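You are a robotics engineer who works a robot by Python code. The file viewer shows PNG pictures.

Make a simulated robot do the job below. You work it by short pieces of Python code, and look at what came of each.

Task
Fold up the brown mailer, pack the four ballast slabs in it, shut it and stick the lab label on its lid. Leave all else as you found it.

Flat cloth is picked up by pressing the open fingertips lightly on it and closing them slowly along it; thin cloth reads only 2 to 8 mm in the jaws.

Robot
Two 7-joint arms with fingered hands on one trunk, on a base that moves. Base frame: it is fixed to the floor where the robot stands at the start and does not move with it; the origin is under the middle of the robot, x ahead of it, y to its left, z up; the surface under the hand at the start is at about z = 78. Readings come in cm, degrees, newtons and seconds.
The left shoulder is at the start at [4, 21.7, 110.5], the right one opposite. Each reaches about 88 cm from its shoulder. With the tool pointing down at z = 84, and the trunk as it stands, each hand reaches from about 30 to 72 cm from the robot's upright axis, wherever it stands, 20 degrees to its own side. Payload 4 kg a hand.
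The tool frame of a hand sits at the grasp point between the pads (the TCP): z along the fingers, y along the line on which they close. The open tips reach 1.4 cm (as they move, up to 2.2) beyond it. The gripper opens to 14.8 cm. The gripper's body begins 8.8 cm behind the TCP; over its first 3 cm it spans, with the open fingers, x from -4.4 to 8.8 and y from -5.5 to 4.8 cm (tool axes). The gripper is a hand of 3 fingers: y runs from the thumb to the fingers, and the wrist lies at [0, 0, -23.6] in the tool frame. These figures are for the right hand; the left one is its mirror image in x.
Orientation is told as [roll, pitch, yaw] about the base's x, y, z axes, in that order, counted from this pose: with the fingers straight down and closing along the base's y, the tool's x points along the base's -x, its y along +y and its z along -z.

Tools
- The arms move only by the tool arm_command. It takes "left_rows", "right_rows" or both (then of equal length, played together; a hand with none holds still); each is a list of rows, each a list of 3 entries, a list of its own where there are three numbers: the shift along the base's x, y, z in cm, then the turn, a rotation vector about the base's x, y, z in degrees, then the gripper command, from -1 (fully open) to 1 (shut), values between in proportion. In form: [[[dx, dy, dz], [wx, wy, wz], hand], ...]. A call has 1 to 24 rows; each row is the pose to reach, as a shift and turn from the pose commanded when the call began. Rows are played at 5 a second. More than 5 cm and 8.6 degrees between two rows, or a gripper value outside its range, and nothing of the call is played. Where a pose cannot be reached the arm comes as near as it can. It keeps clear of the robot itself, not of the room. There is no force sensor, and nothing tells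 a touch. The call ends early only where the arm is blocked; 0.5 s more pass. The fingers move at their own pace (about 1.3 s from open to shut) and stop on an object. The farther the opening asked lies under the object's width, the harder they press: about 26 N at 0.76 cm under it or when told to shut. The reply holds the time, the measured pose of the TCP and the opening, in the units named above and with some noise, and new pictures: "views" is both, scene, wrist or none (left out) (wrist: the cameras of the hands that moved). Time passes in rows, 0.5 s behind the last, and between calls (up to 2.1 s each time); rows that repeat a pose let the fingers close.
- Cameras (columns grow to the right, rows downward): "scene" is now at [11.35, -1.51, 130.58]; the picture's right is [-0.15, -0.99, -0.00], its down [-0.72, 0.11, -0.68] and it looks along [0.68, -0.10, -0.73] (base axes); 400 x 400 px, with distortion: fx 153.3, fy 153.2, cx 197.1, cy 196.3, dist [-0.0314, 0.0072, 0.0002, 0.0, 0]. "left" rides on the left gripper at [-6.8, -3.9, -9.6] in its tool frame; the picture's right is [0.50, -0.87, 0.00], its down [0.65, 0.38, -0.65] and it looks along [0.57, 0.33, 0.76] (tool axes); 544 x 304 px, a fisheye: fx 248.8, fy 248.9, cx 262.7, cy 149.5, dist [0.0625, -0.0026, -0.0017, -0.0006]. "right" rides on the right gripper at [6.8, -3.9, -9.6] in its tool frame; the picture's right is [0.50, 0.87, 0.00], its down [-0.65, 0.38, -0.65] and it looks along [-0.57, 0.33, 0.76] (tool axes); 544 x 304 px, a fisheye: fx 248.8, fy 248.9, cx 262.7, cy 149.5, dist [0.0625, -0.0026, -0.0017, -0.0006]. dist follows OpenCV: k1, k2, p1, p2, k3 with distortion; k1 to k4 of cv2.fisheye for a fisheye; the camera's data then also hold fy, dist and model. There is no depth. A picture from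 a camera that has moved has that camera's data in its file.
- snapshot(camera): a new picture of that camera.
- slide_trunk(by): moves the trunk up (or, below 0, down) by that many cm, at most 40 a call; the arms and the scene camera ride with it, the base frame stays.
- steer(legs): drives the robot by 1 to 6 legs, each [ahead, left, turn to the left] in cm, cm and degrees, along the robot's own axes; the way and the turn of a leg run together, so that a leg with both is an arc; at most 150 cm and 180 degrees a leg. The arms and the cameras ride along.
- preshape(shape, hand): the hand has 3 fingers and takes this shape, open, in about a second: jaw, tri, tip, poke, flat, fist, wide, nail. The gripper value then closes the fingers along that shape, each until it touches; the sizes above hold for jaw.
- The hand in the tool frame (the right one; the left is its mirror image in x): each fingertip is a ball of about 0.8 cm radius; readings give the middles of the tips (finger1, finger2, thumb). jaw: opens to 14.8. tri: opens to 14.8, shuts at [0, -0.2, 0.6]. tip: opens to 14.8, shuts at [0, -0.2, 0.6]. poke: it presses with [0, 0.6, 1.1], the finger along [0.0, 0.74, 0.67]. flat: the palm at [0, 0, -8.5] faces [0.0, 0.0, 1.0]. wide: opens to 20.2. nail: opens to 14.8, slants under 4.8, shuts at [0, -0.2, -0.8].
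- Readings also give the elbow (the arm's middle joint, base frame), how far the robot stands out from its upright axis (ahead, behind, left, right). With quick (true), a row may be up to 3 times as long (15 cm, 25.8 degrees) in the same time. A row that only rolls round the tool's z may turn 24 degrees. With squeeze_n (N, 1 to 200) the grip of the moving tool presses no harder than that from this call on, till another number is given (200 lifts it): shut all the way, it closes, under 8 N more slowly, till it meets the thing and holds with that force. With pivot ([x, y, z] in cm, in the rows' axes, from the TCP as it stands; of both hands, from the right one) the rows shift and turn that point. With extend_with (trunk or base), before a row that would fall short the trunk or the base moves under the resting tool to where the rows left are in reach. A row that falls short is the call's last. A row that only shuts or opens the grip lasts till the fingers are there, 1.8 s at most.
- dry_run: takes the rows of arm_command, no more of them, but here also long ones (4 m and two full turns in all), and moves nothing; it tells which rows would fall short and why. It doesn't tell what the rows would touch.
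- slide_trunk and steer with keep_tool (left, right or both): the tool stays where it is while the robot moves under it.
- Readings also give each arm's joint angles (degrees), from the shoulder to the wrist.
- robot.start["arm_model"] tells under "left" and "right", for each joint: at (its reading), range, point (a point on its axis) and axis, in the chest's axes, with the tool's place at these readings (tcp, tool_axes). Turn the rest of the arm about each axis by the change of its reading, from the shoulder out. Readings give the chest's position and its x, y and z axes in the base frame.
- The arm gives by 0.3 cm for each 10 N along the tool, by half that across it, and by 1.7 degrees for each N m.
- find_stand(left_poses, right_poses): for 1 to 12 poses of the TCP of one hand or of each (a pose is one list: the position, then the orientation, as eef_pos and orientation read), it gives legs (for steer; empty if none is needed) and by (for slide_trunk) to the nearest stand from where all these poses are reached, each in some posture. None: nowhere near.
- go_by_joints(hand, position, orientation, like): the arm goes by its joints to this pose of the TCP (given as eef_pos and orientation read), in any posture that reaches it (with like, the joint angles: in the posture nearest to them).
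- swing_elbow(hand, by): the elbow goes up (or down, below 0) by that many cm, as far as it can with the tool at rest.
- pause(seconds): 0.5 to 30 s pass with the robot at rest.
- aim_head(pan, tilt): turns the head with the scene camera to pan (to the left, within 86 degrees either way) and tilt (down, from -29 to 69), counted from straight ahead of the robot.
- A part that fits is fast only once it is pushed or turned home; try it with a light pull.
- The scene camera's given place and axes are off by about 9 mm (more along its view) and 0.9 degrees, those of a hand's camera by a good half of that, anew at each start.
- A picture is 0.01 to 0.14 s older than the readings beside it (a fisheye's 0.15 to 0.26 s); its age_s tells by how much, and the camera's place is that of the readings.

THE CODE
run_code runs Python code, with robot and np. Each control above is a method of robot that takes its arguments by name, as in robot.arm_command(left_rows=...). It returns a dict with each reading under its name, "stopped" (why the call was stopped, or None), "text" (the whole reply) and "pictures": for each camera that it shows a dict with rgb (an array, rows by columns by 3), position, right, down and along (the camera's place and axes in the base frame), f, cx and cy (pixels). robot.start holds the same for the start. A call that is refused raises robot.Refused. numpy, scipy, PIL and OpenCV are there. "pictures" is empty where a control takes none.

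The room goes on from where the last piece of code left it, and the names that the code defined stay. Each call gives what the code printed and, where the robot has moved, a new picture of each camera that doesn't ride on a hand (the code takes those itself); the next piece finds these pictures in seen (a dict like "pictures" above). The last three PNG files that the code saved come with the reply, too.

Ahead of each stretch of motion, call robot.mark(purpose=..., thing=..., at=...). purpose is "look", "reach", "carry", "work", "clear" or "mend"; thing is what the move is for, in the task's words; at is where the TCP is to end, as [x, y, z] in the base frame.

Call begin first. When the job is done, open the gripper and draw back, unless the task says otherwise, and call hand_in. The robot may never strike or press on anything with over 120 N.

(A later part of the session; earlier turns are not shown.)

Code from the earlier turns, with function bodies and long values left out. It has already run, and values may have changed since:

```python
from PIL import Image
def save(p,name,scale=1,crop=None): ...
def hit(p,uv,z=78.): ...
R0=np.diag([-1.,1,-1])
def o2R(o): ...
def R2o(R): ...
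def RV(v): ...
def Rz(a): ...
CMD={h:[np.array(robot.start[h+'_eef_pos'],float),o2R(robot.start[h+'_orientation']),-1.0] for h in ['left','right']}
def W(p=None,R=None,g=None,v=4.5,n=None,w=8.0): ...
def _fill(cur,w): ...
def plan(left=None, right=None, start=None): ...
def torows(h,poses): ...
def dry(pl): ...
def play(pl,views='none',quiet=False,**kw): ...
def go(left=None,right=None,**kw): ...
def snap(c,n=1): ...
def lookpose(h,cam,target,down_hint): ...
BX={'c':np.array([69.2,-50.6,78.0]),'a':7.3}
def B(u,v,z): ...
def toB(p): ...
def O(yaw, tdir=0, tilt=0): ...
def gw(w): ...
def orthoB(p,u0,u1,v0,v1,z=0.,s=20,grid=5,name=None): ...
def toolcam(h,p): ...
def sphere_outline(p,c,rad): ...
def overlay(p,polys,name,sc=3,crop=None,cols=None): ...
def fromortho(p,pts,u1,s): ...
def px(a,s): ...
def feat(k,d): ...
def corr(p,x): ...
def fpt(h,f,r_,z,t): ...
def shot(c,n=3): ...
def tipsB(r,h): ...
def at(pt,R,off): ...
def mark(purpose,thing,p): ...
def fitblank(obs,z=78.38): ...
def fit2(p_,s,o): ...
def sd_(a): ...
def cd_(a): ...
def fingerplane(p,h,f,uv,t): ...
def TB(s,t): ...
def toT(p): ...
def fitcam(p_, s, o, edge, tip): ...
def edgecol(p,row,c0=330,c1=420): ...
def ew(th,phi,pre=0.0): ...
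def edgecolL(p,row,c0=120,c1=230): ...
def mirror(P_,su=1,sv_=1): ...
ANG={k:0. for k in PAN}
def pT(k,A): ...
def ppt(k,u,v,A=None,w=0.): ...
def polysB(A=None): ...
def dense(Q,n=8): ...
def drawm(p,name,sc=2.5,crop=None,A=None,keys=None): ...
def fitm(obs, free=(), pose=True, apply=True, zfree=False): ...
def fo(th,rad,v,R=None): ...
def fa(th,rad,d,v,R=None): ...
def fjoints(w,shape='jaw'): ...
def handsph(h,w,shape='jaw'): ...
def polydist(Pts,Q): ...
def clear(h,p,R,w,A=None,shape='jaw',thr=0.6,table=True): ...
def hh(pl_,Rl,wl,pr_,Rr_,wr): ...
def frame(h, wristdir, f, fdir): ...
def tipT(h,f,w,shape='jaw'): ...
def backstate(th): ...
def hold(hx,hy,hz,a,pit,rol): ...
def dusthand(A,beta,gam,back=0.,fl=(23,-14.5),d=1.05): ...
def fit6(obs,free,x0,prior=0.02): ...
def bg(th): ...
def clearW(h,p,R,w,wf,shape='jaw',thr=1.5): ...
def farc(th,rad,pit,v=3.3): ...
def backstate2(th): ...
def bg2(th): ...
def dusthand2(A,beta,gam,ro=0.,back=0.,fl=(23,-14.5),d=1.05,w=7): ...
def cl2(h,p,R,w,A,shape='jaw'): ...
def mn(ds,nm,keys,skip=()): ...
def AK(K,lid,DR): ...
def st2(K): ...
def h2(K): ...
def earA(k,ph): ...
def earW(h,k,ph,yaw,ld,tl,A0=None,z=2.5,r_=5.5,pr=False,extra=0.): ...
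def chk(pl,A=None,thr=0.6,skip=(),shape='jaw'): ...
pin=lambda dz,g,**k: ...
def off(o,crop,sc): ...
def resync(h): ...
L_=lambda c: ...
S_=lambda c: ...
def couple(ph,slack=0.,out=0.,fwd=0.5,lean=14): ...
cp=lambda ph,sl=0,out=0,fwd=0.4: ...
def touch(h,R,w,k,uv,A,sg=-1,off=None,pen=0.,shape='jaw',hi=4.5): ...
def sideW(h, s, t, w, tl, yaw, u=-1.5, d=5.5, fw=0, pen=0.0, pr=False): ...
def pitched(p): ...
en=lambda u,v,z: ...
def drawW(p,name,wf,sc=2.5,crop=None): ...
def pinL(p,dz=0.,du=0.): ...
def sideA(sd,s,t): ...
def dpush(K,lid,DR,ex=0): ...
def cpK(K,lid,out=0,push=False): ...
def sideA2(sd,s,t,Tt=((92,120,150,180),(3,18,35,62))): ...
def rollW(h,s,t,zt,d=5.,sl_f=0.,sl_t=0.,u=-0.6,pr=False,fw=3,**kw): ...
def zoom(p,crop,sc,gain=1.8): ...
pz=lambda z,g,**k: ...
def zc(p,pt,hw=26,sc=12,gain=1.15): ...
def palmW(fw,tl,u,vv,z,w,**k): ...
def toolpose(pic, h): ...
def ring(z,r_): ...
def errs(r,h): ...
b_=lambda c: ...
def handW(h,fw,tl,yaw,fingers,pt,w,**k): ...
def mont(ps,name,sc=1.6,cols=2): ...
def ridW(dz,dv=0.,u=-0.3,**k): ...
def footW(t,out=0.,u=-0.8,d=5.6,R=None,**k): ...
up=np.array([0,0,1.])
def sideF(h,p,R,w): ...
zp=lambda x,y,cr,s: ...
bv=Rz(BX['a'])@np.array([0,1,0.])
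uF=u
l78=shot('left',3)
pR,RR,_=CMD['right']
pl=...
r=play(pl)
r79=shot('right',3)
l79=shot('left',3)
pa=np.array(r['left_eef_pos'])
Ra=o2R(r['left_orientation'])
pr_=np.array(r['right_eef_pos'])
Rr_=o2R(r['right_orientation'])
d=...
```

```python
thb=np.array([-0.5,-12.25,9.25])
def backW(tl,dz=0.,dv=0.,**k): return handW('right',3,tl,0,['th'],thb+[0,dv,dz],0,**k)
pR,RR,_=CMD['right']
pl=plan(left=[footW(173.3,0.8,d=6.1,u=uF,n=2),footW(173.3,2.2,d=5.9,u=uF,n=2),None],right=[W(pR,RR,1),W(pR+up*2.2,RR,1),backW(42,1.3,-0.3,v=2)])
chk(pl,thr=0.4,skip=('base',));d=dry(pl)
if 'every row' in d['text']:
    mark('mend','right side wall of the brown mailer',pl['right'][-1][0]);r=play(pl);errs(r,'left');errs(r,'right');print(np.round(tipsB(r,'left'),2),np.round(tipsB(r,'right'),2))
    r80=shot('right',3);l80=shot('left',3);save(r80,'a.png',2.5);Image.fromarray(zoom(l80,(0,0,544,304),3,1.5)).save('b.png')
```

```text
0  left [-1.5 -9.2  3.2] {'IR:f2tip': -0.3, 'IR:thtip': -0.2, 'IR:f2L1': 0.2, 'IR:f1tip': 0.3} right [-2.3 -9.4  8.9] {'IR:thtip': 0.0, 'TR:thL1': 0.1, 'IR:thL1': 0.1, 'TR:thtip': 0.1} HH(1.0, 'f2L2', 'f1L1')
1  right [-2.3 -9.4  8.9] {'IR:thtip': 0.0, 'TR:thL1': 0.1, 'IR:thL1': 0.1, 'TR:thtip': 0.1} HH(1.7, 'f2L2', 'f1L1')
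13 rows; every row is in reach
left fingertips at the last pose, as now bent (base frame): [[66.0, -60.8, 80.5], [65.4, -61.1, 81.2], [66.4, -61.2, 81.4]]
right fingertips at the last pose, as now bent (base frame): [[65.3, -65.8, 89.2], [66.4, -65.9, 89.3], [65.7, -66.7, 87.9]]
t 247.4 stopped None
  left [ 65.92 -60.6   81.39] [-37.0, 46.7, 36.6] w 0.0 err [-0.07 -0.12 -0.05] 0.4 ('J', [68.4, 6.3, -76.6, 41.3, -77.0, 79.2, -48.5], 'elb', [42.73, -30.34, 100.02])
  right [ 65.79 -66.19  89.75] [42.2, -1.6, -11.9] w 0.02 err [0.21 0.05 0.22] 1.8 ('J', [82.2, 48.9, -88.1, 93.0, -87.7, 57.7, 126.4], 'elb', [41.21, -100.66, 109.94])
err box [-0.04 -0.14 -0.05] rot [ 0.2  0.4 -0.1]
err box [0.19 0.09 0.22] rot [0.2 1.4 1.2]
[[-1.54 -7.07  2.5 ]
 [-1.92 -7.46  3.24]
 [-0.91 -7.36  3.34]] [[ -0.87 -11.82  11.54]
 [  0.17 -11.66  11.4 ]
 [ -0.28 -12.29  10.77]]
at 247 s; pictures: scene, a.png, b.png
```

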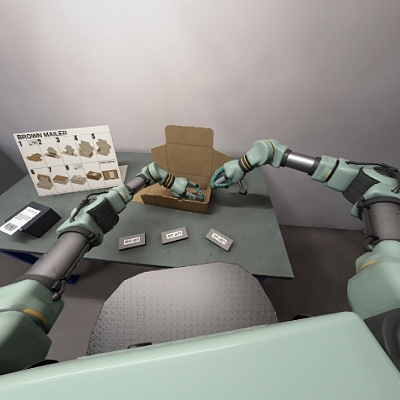

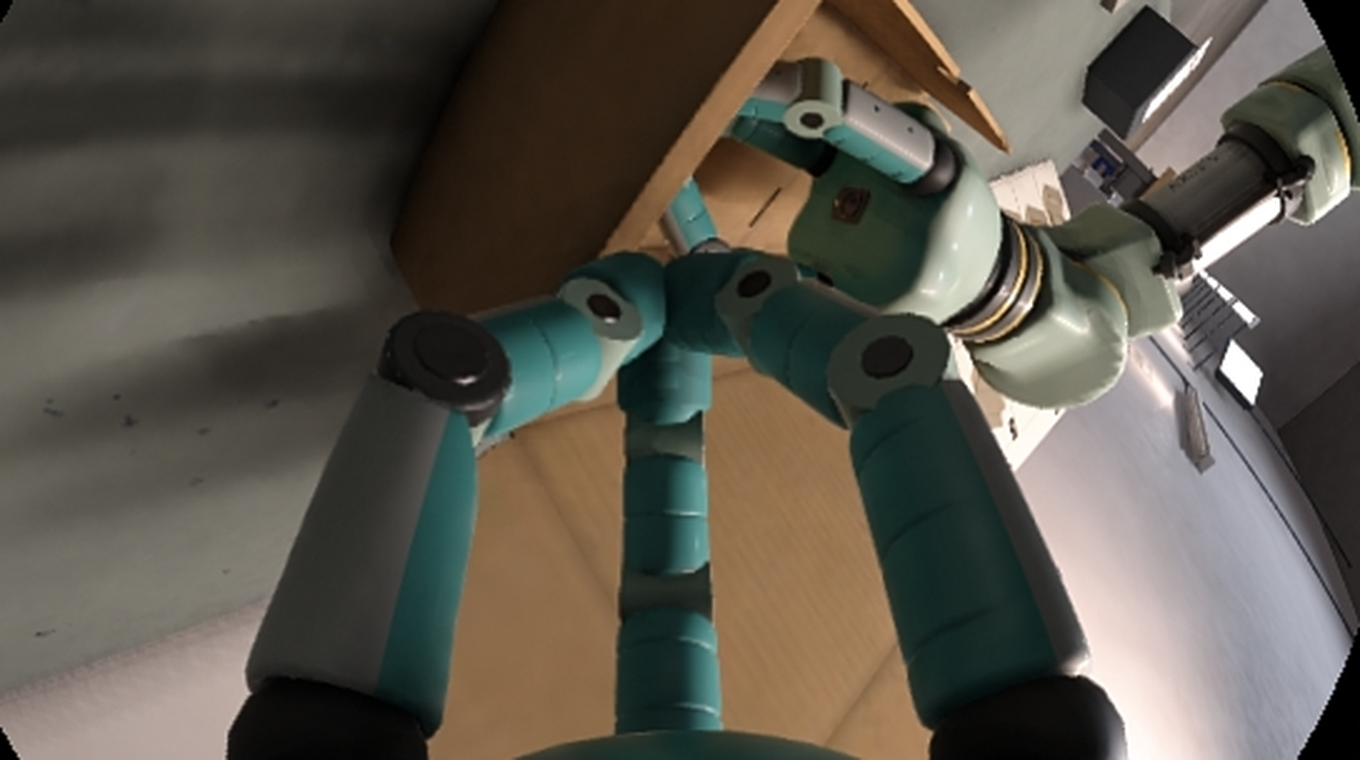

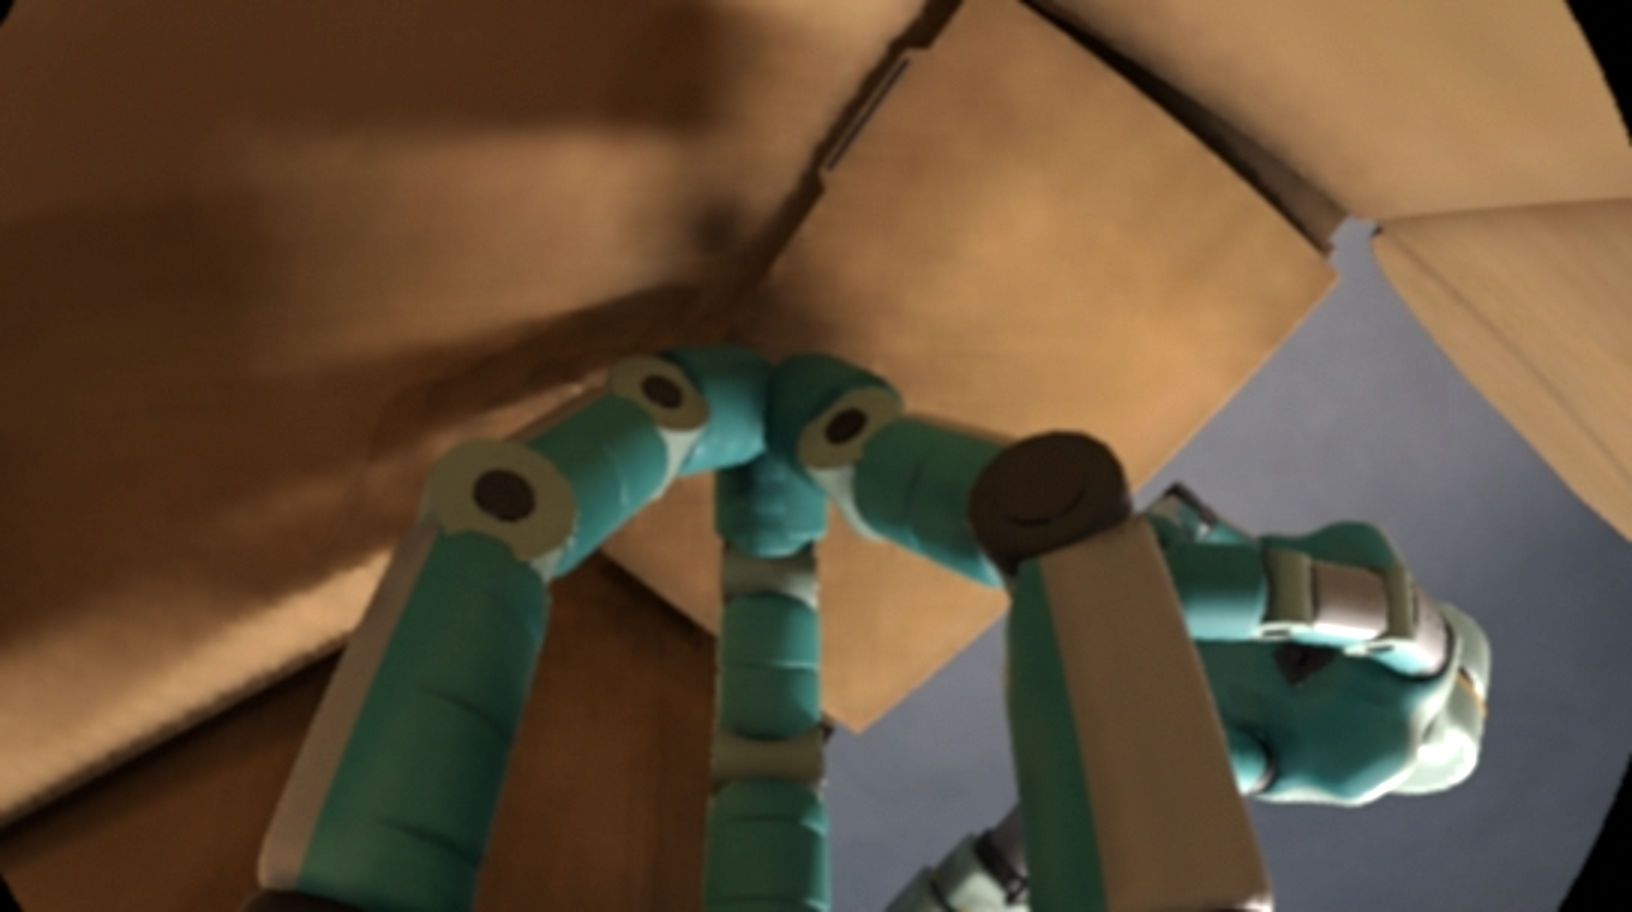

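```python
k3=lambda x,y:(x/3*2.5,y/3*2.5)
o80=[(l80,2.5,[('IR',7.2,-20.7,k3(1337,274)),('IR',-7.2,-20.7,k3(860,733)),('IR',5.64,-28.9,k3(926,45)),('IR',2.45,-28.9,k3(826,187)),('K',16.1,-11.55,k3(1345,217)),('K',16.1,-10.8,k3(1378,229))]),
(r80,2.5,[('SR',7.8,-11.75,(391,242)),('F',-15.97,-1.1,(940,66)),('F',-15.97,1.1,(968,90)),('F',-15.45+0.0,16.3,(1006,150)),('base',5.64,11.18,(750,225)),('base',2.45,11.18,(780,188))])]
o80[1][2].pop(3)
fitm(o80,['SR','TR','IR'],apply=False)
print([np.round(toB(hit(l80,px(k3(*c),2.5),78.3)),2) for c in [(897,45),(810,170)]])
Image.fromarray(zoom(l80,(250,0,340,80),10,1.8)).save('b.png');drawm(r80,'a.png',keys=['SR','TR','IR','F','K','base'])
```

```text
pose [ 68.73 -53.68] -14.05 {'SR': 91.8, 'TR': 64.4, 'IR': 104.3} dz [ 0.01 -0.05] res [-0.   2.1 -0.9 -0.6  1.3 -0.7 -0.1 -0.6  4.9  3.1 -2.  -1.3 -0.  -0.3  6.7  2.3  0.4 -0.5 -1.1 -0.5 -0.5 -1.1]
[array([[ 4.79, -9.16,  0.3 ]]), array([[ 1.97, -9.22,  0.3 ]])]
at 247 s; pictures: b.png, a.png
```

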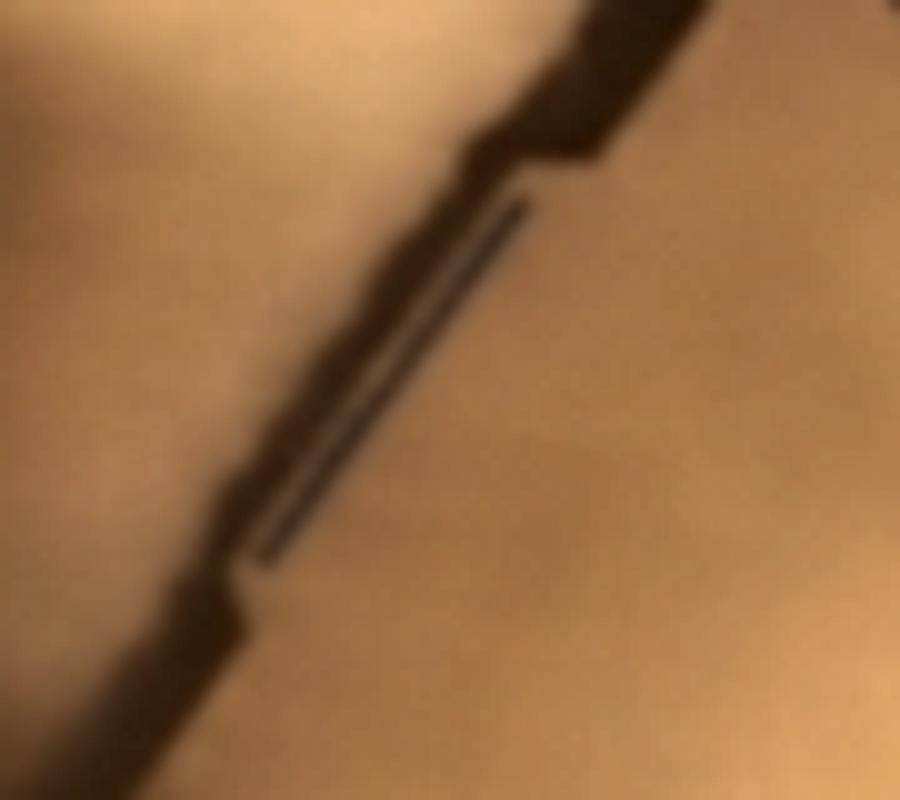

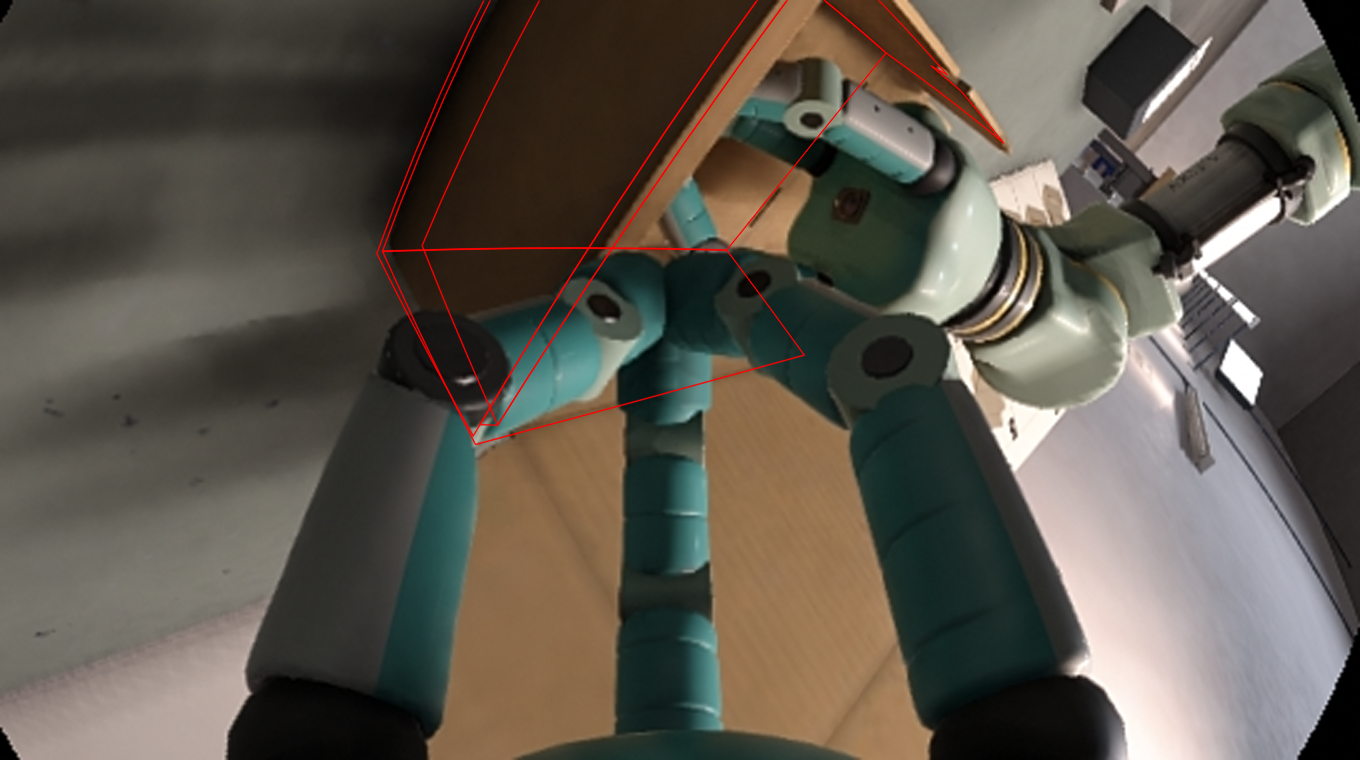

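```python
ANG['SR']=89.5;o80[1][2][:]=[o for o in o80[1][2] if o[0]!='F'];o80[0][2][:]=[o for o in o80[0][2] if o[0]!='K' or o[2]!=-11.55]
fitm(o80,['TR','IR']);drawm(r80,'a.png',keys=['SR','TR','IR','F','K','base']);drawm(l80,'b.png',keys=['SR','TR','IR','F','K','base']);print(np.round(tipsB(r,'right'),2),ppt('SR',0,-20.1),ppt('IR',0,-20.7),ppt('IR',0,-28.9),np.round(tipsB(r,'left'),2))
```

```text
pose [ 68.81 -53.51] -14.26 {'TR': 76.6, 'IR': 92.9} dz [0.11 0.03] res [-0.7  2.2 -0.4 -1.2  1.6 -0.6 -0.1 -0.2  0.1  0.1  1.8  0.1 -0.6  0.3  0.1 -0.3]
[[ -0.33 -12.6   11.54]
 [  0.71 -12.42  11.4 ]
 [  0.28 -13.06  10.77]] [  0.   -11.82   8.65] [  0.   -11.24   8.79] [ 0.   -9.67  0.75] [[-1.1  -7.87  2.5 ]
 [-1.47 -8.26  3.24]
 [-0.46 -8.14  3.34]]
at 247 s; pictures: a.png, b.png
```

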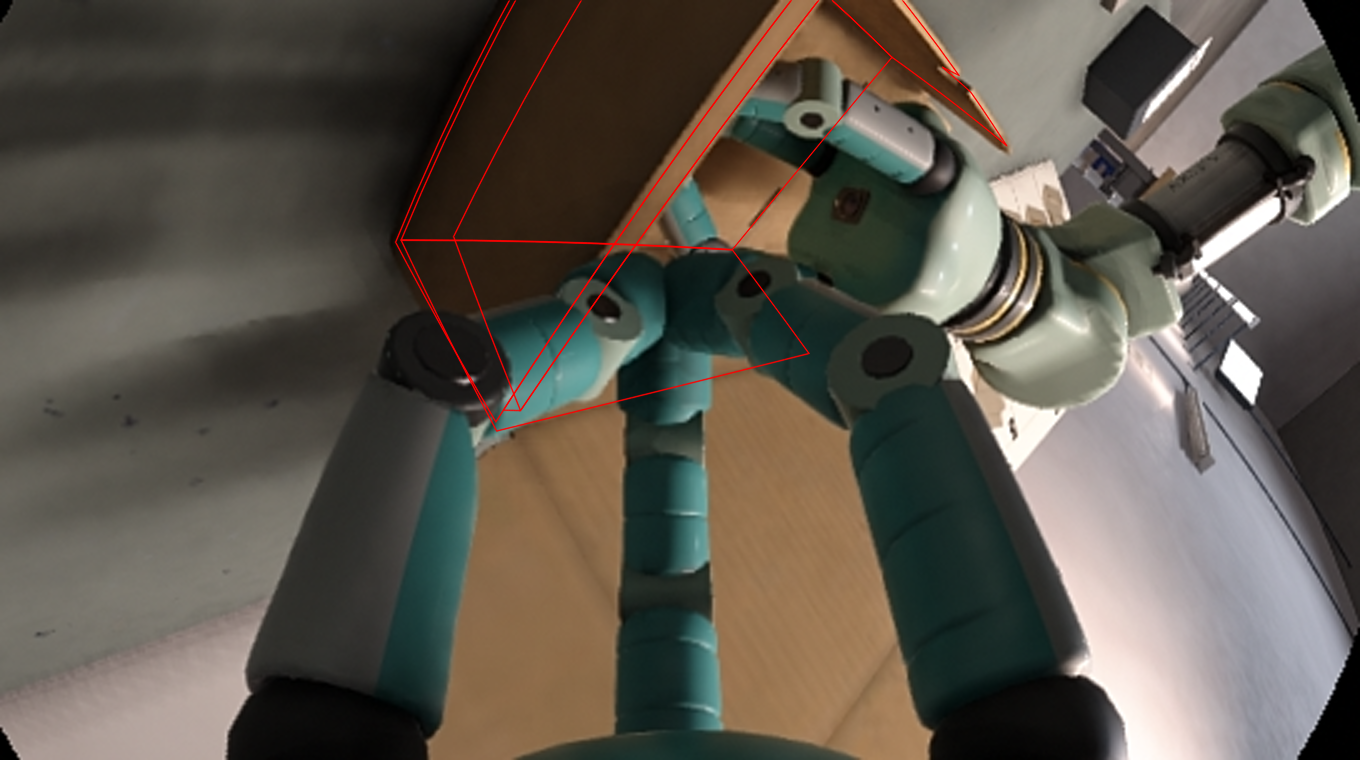

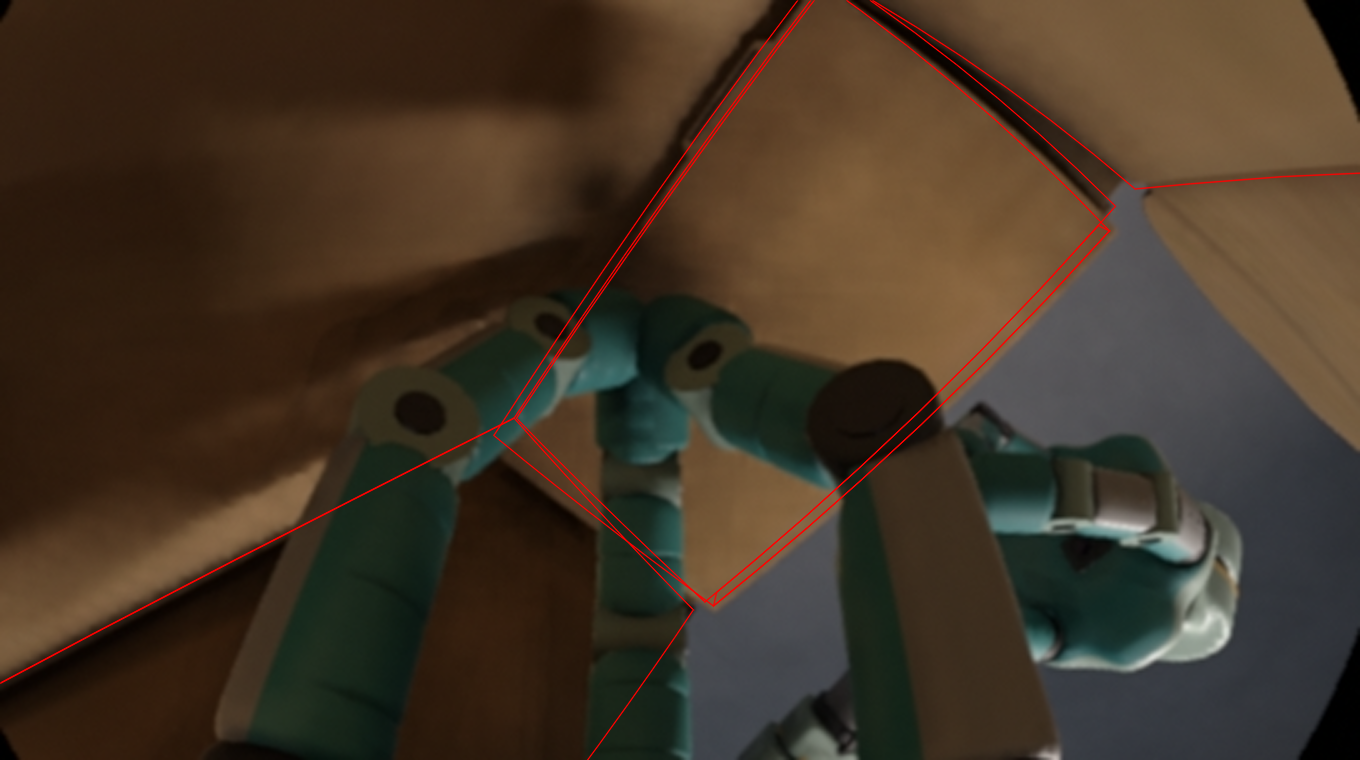

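```python
bu=Rz(BX['a'])@np.array([1,0,0.]);bv=Rz(BX['a'])@np.array([0,1,0.]);ANG.update(TR=68,IR=101.5)
RLp=O(66,96,57)
pl=plan(right=[backW(42,0.3,-0.3,v=1.2),backW(42,-0.85,-0.25,v=0.6)],left=[None,footW(169.5,0.4,d=6.1,u=uF)])
mark('mend','right side wall of the brown mailer',pl['right'][-1][0]);r=play(pl);errs(r,'right');print(np.round(tipsB(r,'right'),2))
e=toB(r['right_eef_pos'])-toB(CMD['right'][0])
if e[2]>0.45:
    pl=plan(left=[footW(180,0.0,d=6.1,u=uF,v=0.4)])
    mark('work','inner side panel tabs into the floor slots',pl['left'][-1][0]);r=play(pl);errs(r,'left');errs(r,'right');print(np.round(tipsB(r,'left'),2),np.round(tipsB(r,'right'),2))
r81=shot('right',3);l81=shot('left',3);save(r81,'a.png',2.5);Image.fromarray(zoom(l81,(0,0,544,304),3,1.5)).save('b.png')
```

```text
t 249.4 stopped None
  left [ 65.39 -61.16  81.45] [-36.9, 46.7, 35.6] w 0.0 err [-0.02 -0.18  0.01] 0.5 ('J', [68.4, 5.5, -77.0, 40.5, -77.1, 80.1, -49.4], 'elb', [42.54, -31.05, 100.43])
  right [ 65.39 -65.26  88.31] [42.7, -1.7, -13.1] w 0.02 err [0.15 0.04 0.93] 1.9 ('J', [80.3, 48.2, -88.4, 94.0, -89.5, 54.4, 130.0], 'elb', [41.34, -100.52, 108.61])
err box [0.13 0.08 0.93] rot [0.7 1.3 1.2]
[[ -0.89 -11.61  10.08]
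 [  0.01 -11.49  10.11]
 [ -0.38 -12.26   9.59]]
t 250.5 stopped None
  left [ 65.18 -61.99  81.21] [-36.9, 46.4, 35.8] w 0.0 err [0.12 0.37 0.09] 0.6 ('J', [68.2, 4.8, -77.0, 41.0, -77.3, 78.7, -48.0], 'elb', [42.6, -30.97, 100.28])
  right [ 65.41 -65.3   88.3 ] [42.5, -1.6, -12.9] w 0.02 err [0.17 0.   0.92] 2.0 ('J', [80.3, 48.3, -88.4, 93.9, -89.5, 54.5, 129.9], 'elb', [41.11, -100.42, 108.61])
err box [0.02 0.39 0.09] rot [0.4 0.2 0.2]
err box [0.16 0.04 0.92] rot [0.5 1.4 1.4]
[[-1.47 -9.39  2.32]
 [-1.87 -9.76  2.98]
 [-0.84 -9.68  3.16]] [[ -0.86 -11.64  10.07]
 [  0.08 -11.72  10.16]
 [ -0.35 -12.3    9.58]]
at 251 s; pictures: scene, a.png, b.png
```

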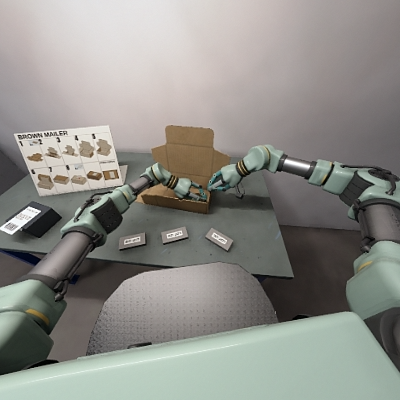

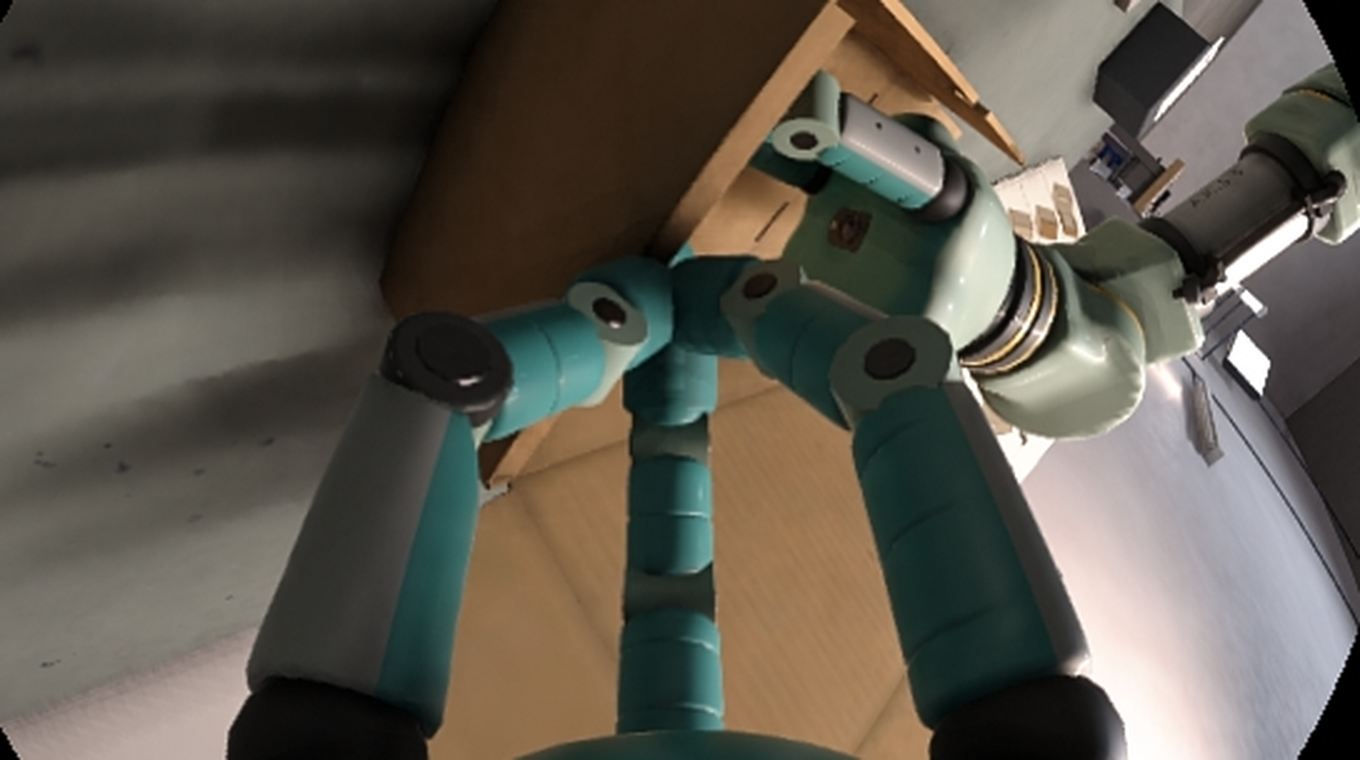

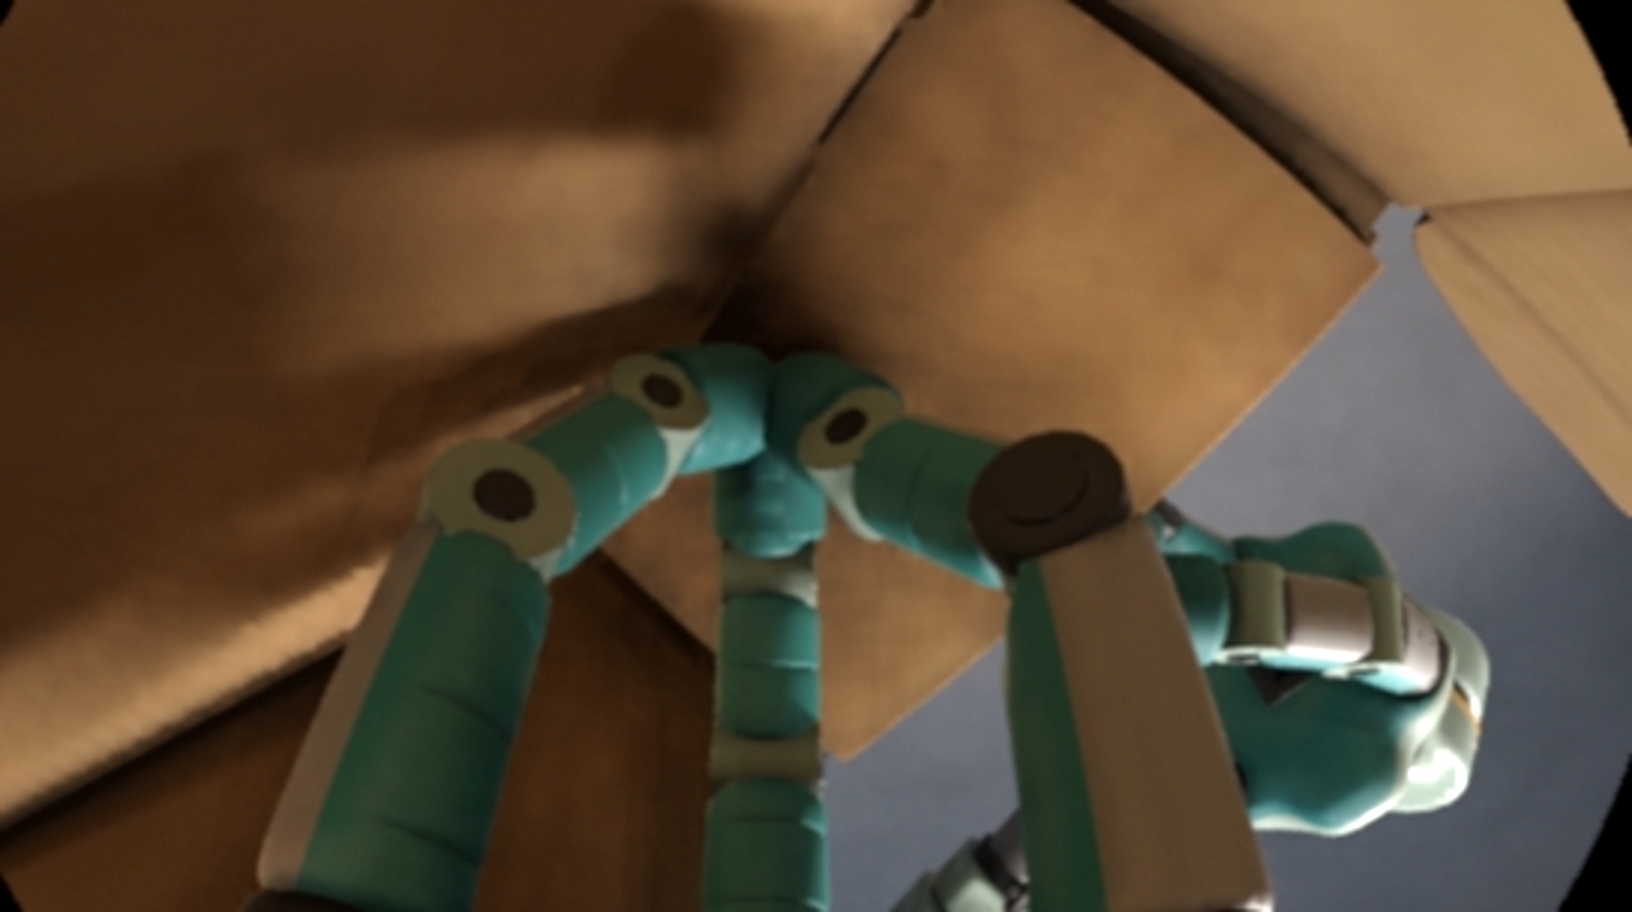

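```python
pl=plan(left=[footW(180,-0.9,d=6.1,u=uF,v=0.3)])
mark('work','inner side panel tabs into the floor slots',pl['left'][-1][0]);r=play(pl);errs(r,'left');errs(r,'right');print(np.round(tipsB(r,'left'),2),np.round(tipsB(r,'right'),2))
r82=shot('right',3);l82=shot('left',3);save(r82,'a.png',2.5);Image.fromarray(zoom(l82,(0,0,544,304),3,1.5)).save('b.png')
```

```text
t 251.4 stopped None
  left [ 65.03 -62.78  81.3 ] [-36.9, 46.5, 35.9] w 0.0 err [0.19 0.45 0.18] 0.6 ('J', [68.0, 4.2, -77.0, 41.3, -77.4, 77.8, -47.0], 'elb', [42.8, -31.71, 99.91])
  right [ 65.46 -65.32  88.27] [42.4, -1.5, -13.1] w 0.02 err [ 0.22 -0.02  0.89] 1.9 ('J', [80.3, 48.3, -88.4, 93.9, -89.6, 54.6, 129.9], 'elb', [41.2, -100.47, 108.87])
err box [0.07 0.49 0.18] rot [0.4 0.3 0.3]
err box [0.21 0.03 0.89] rot [0.4 1.5 1.2]
[[ -1.42 -10.2    2.41]
 [ -1.82 -10.56   3.07]
 [ -0.91 -10.41   3.18]] [[ -0.8  -11.65  10.04]
 [  0.14 -11.72  10.12]
 [ -0.3  -12.3    9.55]]
at 252 s; pictures: scene, a.png, b.png
```

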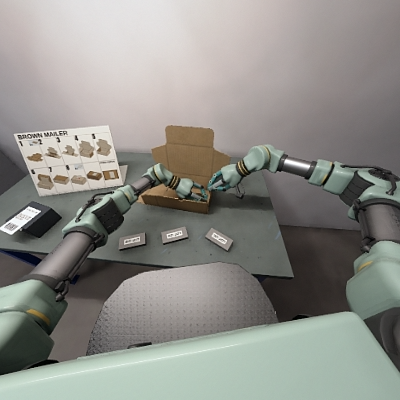

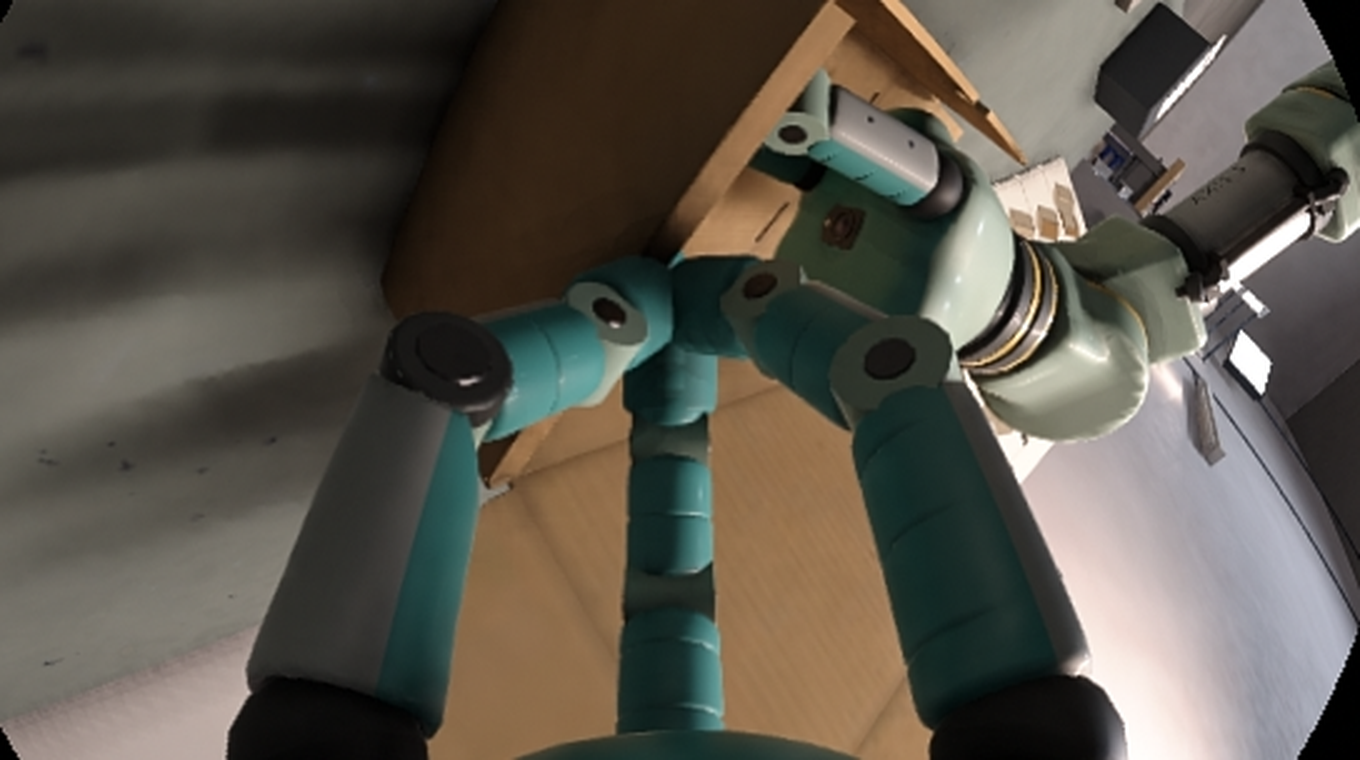

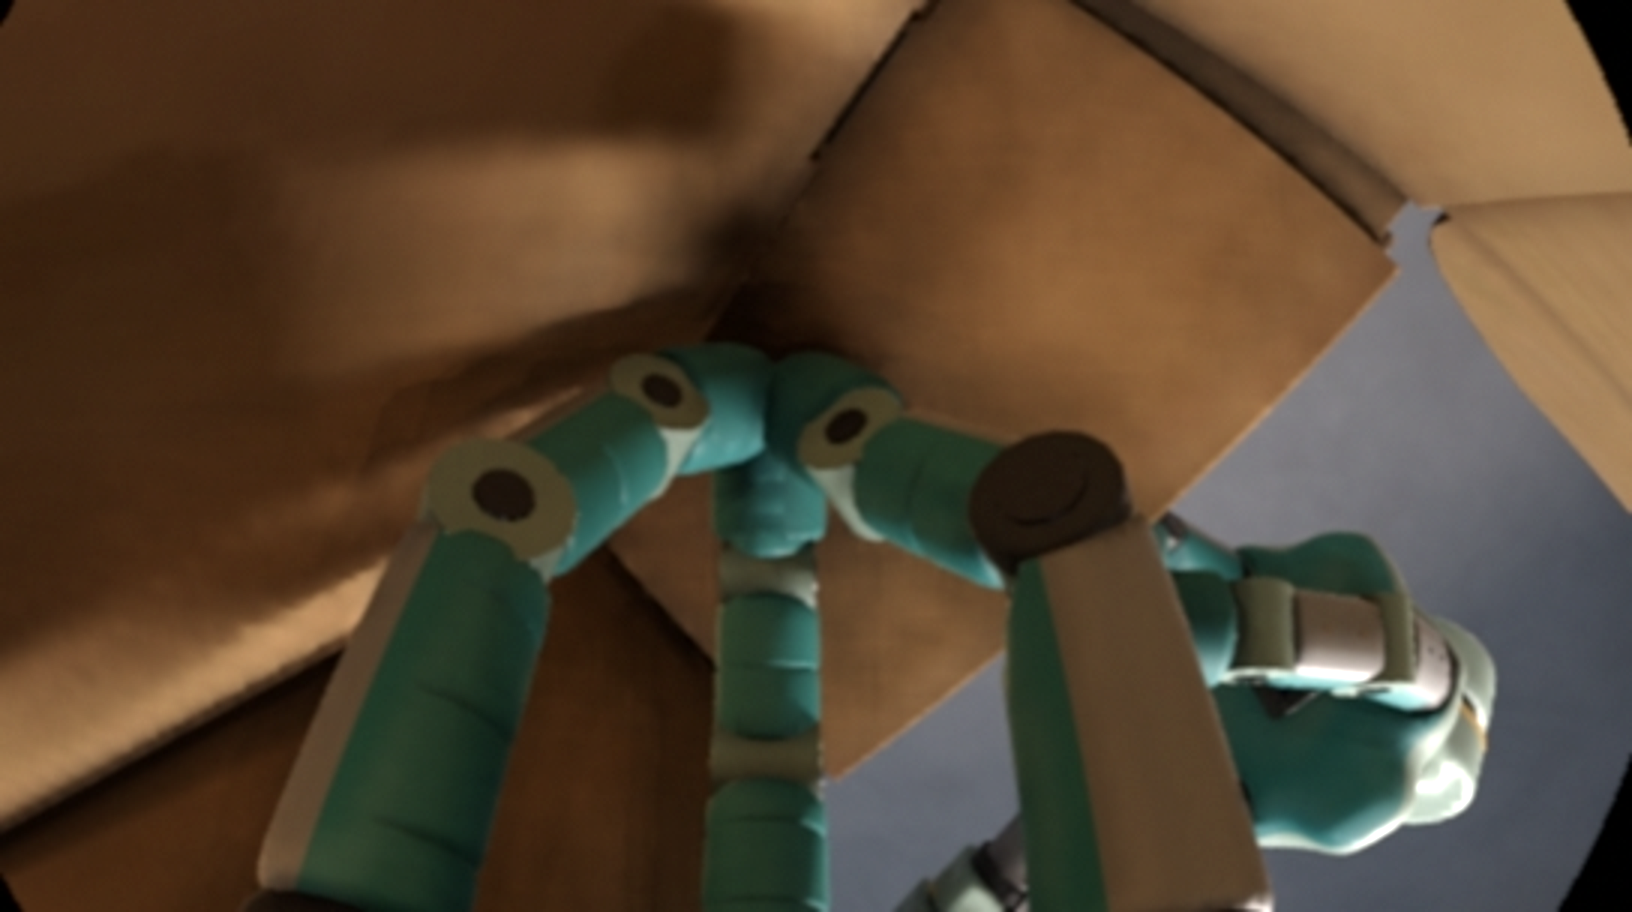

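```python
pl=plan(left=[footW(180,2.0,d=5.9,u=uF,v=1.5)])
mark('clear','right inner side panel',pl['left'][-1][0]);r=play(pl);errs(r,'left');errs(r,'right')
l83=shot('left',3);Image.fromarray(zoom(l83,(0,0,544,304),3,1.5)).save('b.png');Image.fromarray(np.hstack([zoom(l82,(250,0,340,80),10,1.8),zoom(l83,(235,0,325,80),10,1.8)])).save('a.png')
```

```text
t 252.6 stopped None
  left [ 65.66 -60.52  81.33] [-36.9, 46.7, 35.6] w 0.0 err [ 0.11 -0.09  0.01] 0.5 ('J', [68.8, 5.3, -77.1, 38.6, -76.8, 81.5, -51.3], 'elb', [42.86, -31.02, 100.59])
  right [ 65.46 -65.33  88.26] [42.5, -1.6, -13.0] w 0.02 err [ 0.22 -0.03  0.88] 2.0 ('J', [80.3, 48.2, -88.4, 93.9, -89.6, 54.5, 130.0], 'elb', [41.2, -100.47, 108.87])
err box [ 0.13 -0.07  0.01] rot [0.2 0.4 0. ]
err box [0.22 0.03 0.88] rot [0.5 1.4 1.3]
at 253 s; pictures: scene, b.png, a.png
```

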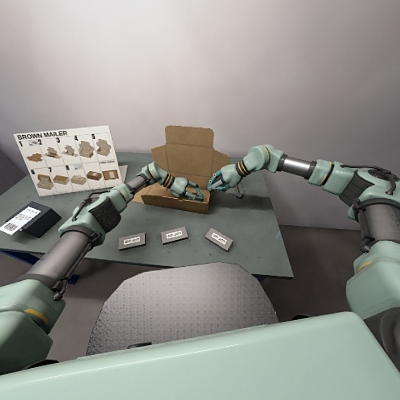

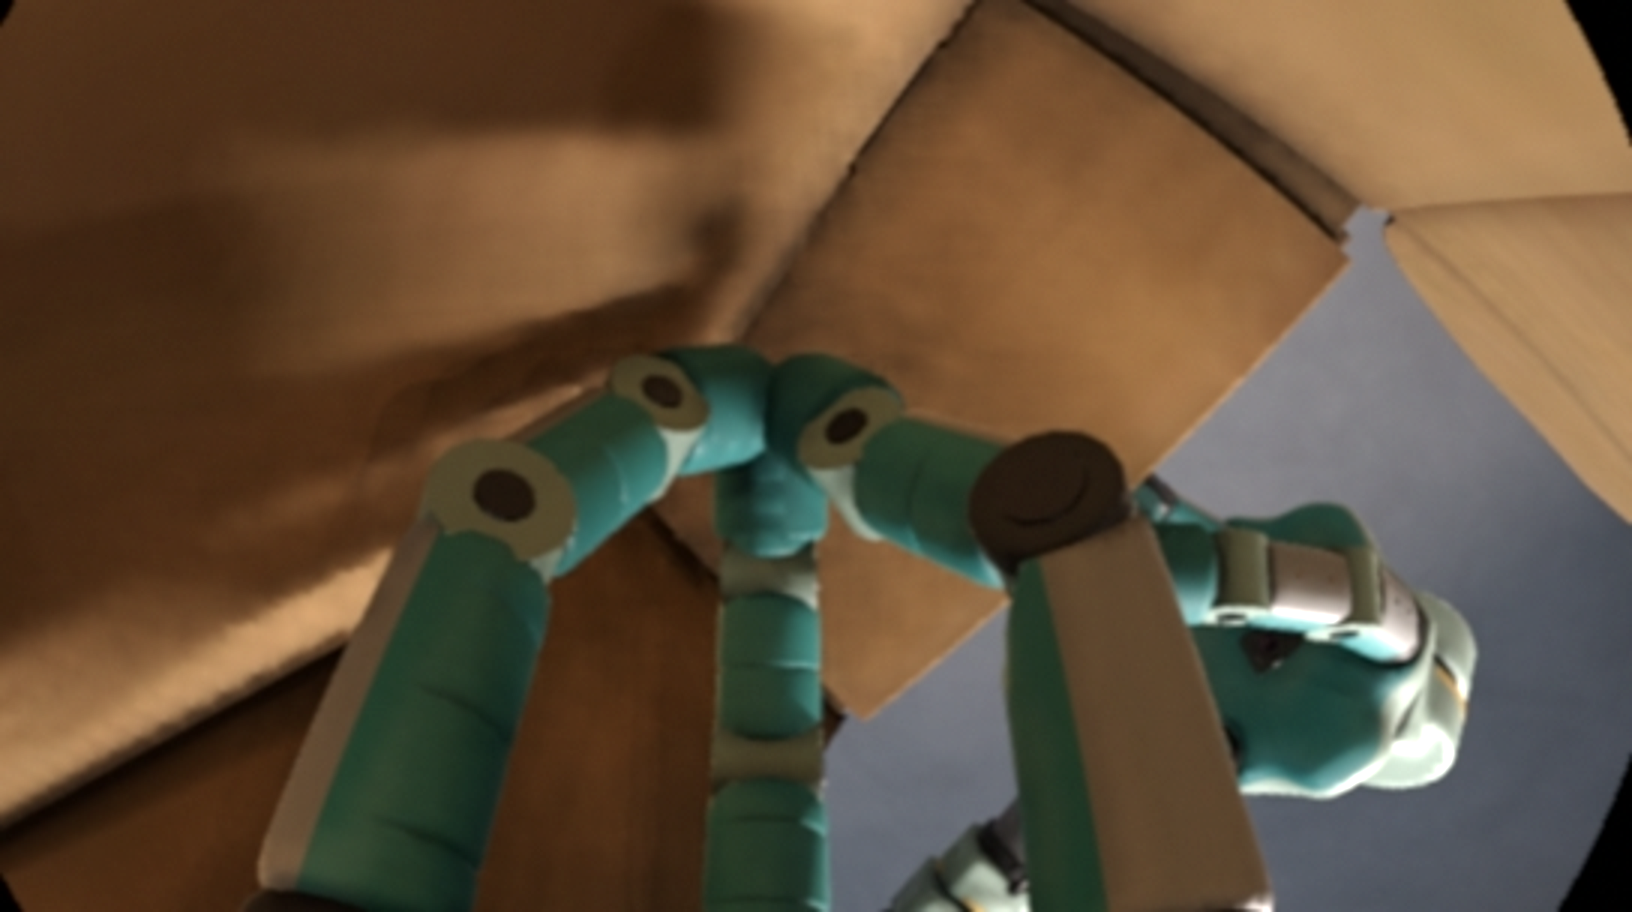

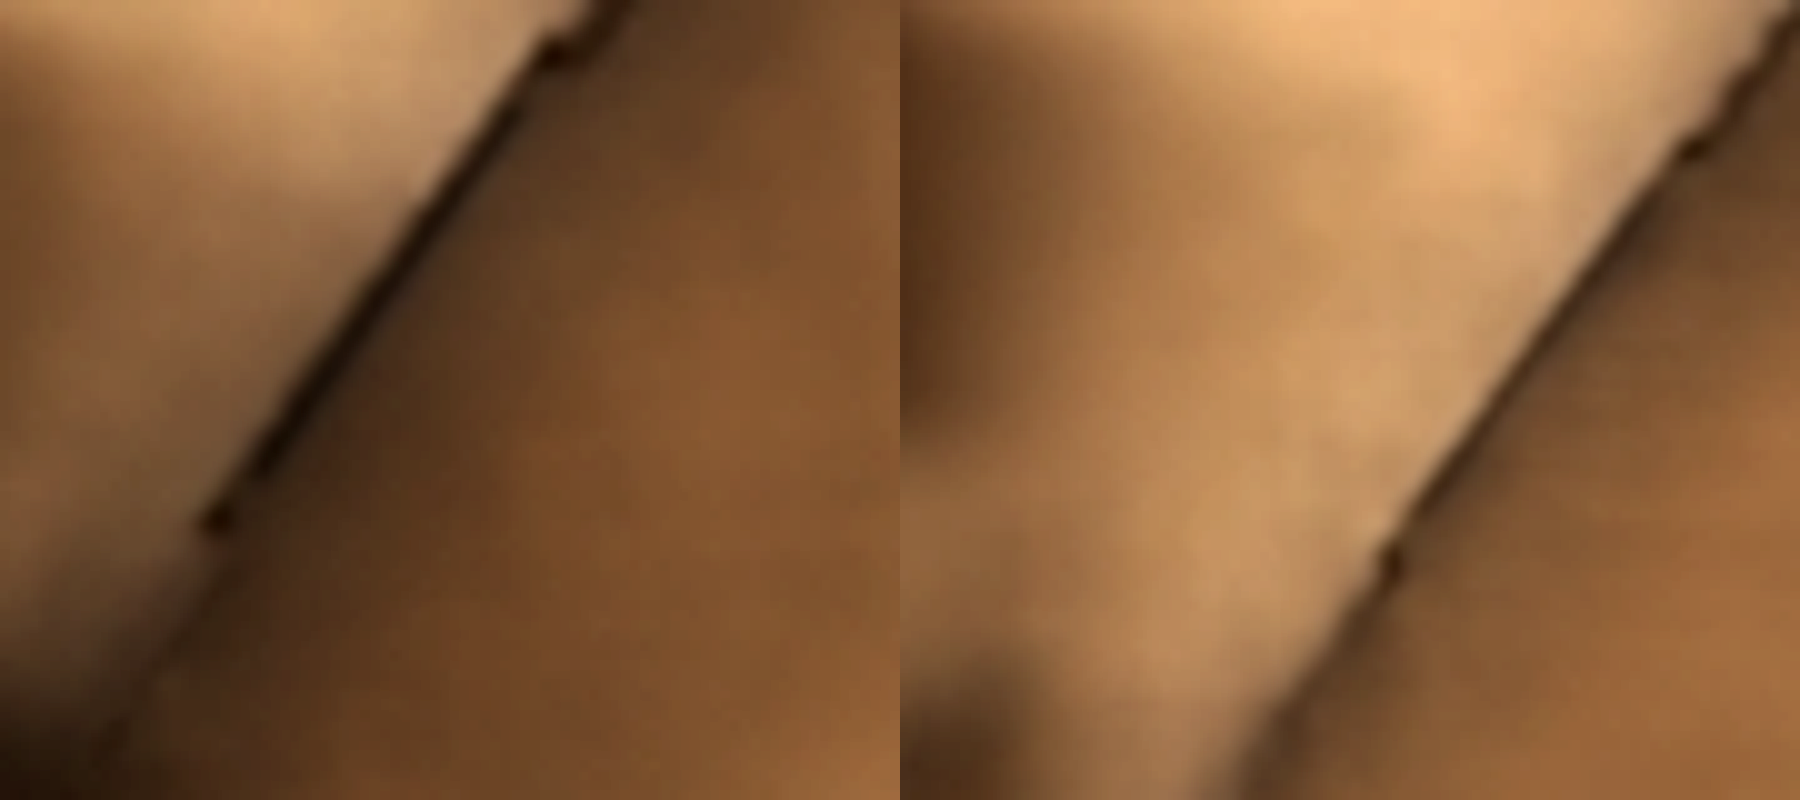

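```python
def wallW(z,w,tl=4,fw=10,u=-0.5,**k):
    R=Rz(BX['a'])@RV([0,-fw,0])@RV([tl,0,0])@R0
    # the wall lies midway between thumb and fingers
    of=np.array([0,-(w/2+.8)/4,0.6]);return W(at((u,-11.45,z),R,of),R,gw(w),**k)
pR,RR,_=CMD['right']
pl=plan(right=[W(pR+up*1.0,RR,1,n=1),W(pR+up*2.4-bv*0.1,RR,1,n=1),wallW(11.0,1.0,tl=30,fw=5,v=2),wallW(10.6,3.6,v=2)])
chk(pl,thr=0.5);d=dry(pl)
if 'every row' in d['text']:
    mark('reach','right wall of the brown mailer',pl['right'][-1][0]);r=play(pl);errs(r,'right')
    r84=shot('right',3);l84=shot('left',3);save(r84,'a.png',2.5);Image.fromarray(np.hstack([zoom(l83,(235,0,335,80),9,1.8),zoom(l84,(235,0,335,80),9,1.8)])).save('b.png')
```

```text
0  right [ -0.6 -12.3  10.4] {'SR:thtip': 0.1, 'TR:thtip': 0.1, 'IR:f1tip': 0.4, 'TR:f1tip': 0.4, 'IR:thtip': 0.4}
8 rows; every row is in reach
right fingertips at the last pose, as now bent (base frame): [[65.4, -63.4, 88.8], [66.3, -63.6, 89.0], [65.7, -64.3, 88.8]]
t 254.8 stopped None
  left [ 65.82 -60.34  81.31] [-36.9, 46.7, 35.6] w 0.0 err [ 0.27  0.09 -0.01] 0.5 ('J', [68.7, 5.6, -77.1, 39.3, -76.8, 81.2, -50.9], 'elb', [42.93, -30.61, 100.56])
  right [ 65.63 -63.68  89.39] [4.3, -7.9, -14.3] w 3.71 err [0.08 0.19 0.16] 2.1 ('J', [101.4, 26.4, -108.5, 89.4, -111.6, 84.6, 147.5], 'elb', [47.51, -88.05, 118.92])
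err box [0.04 0.2  0.16] rot [0.3 2.1 0. ]
at 255 s; pictures: scene, a.png, b.png
```

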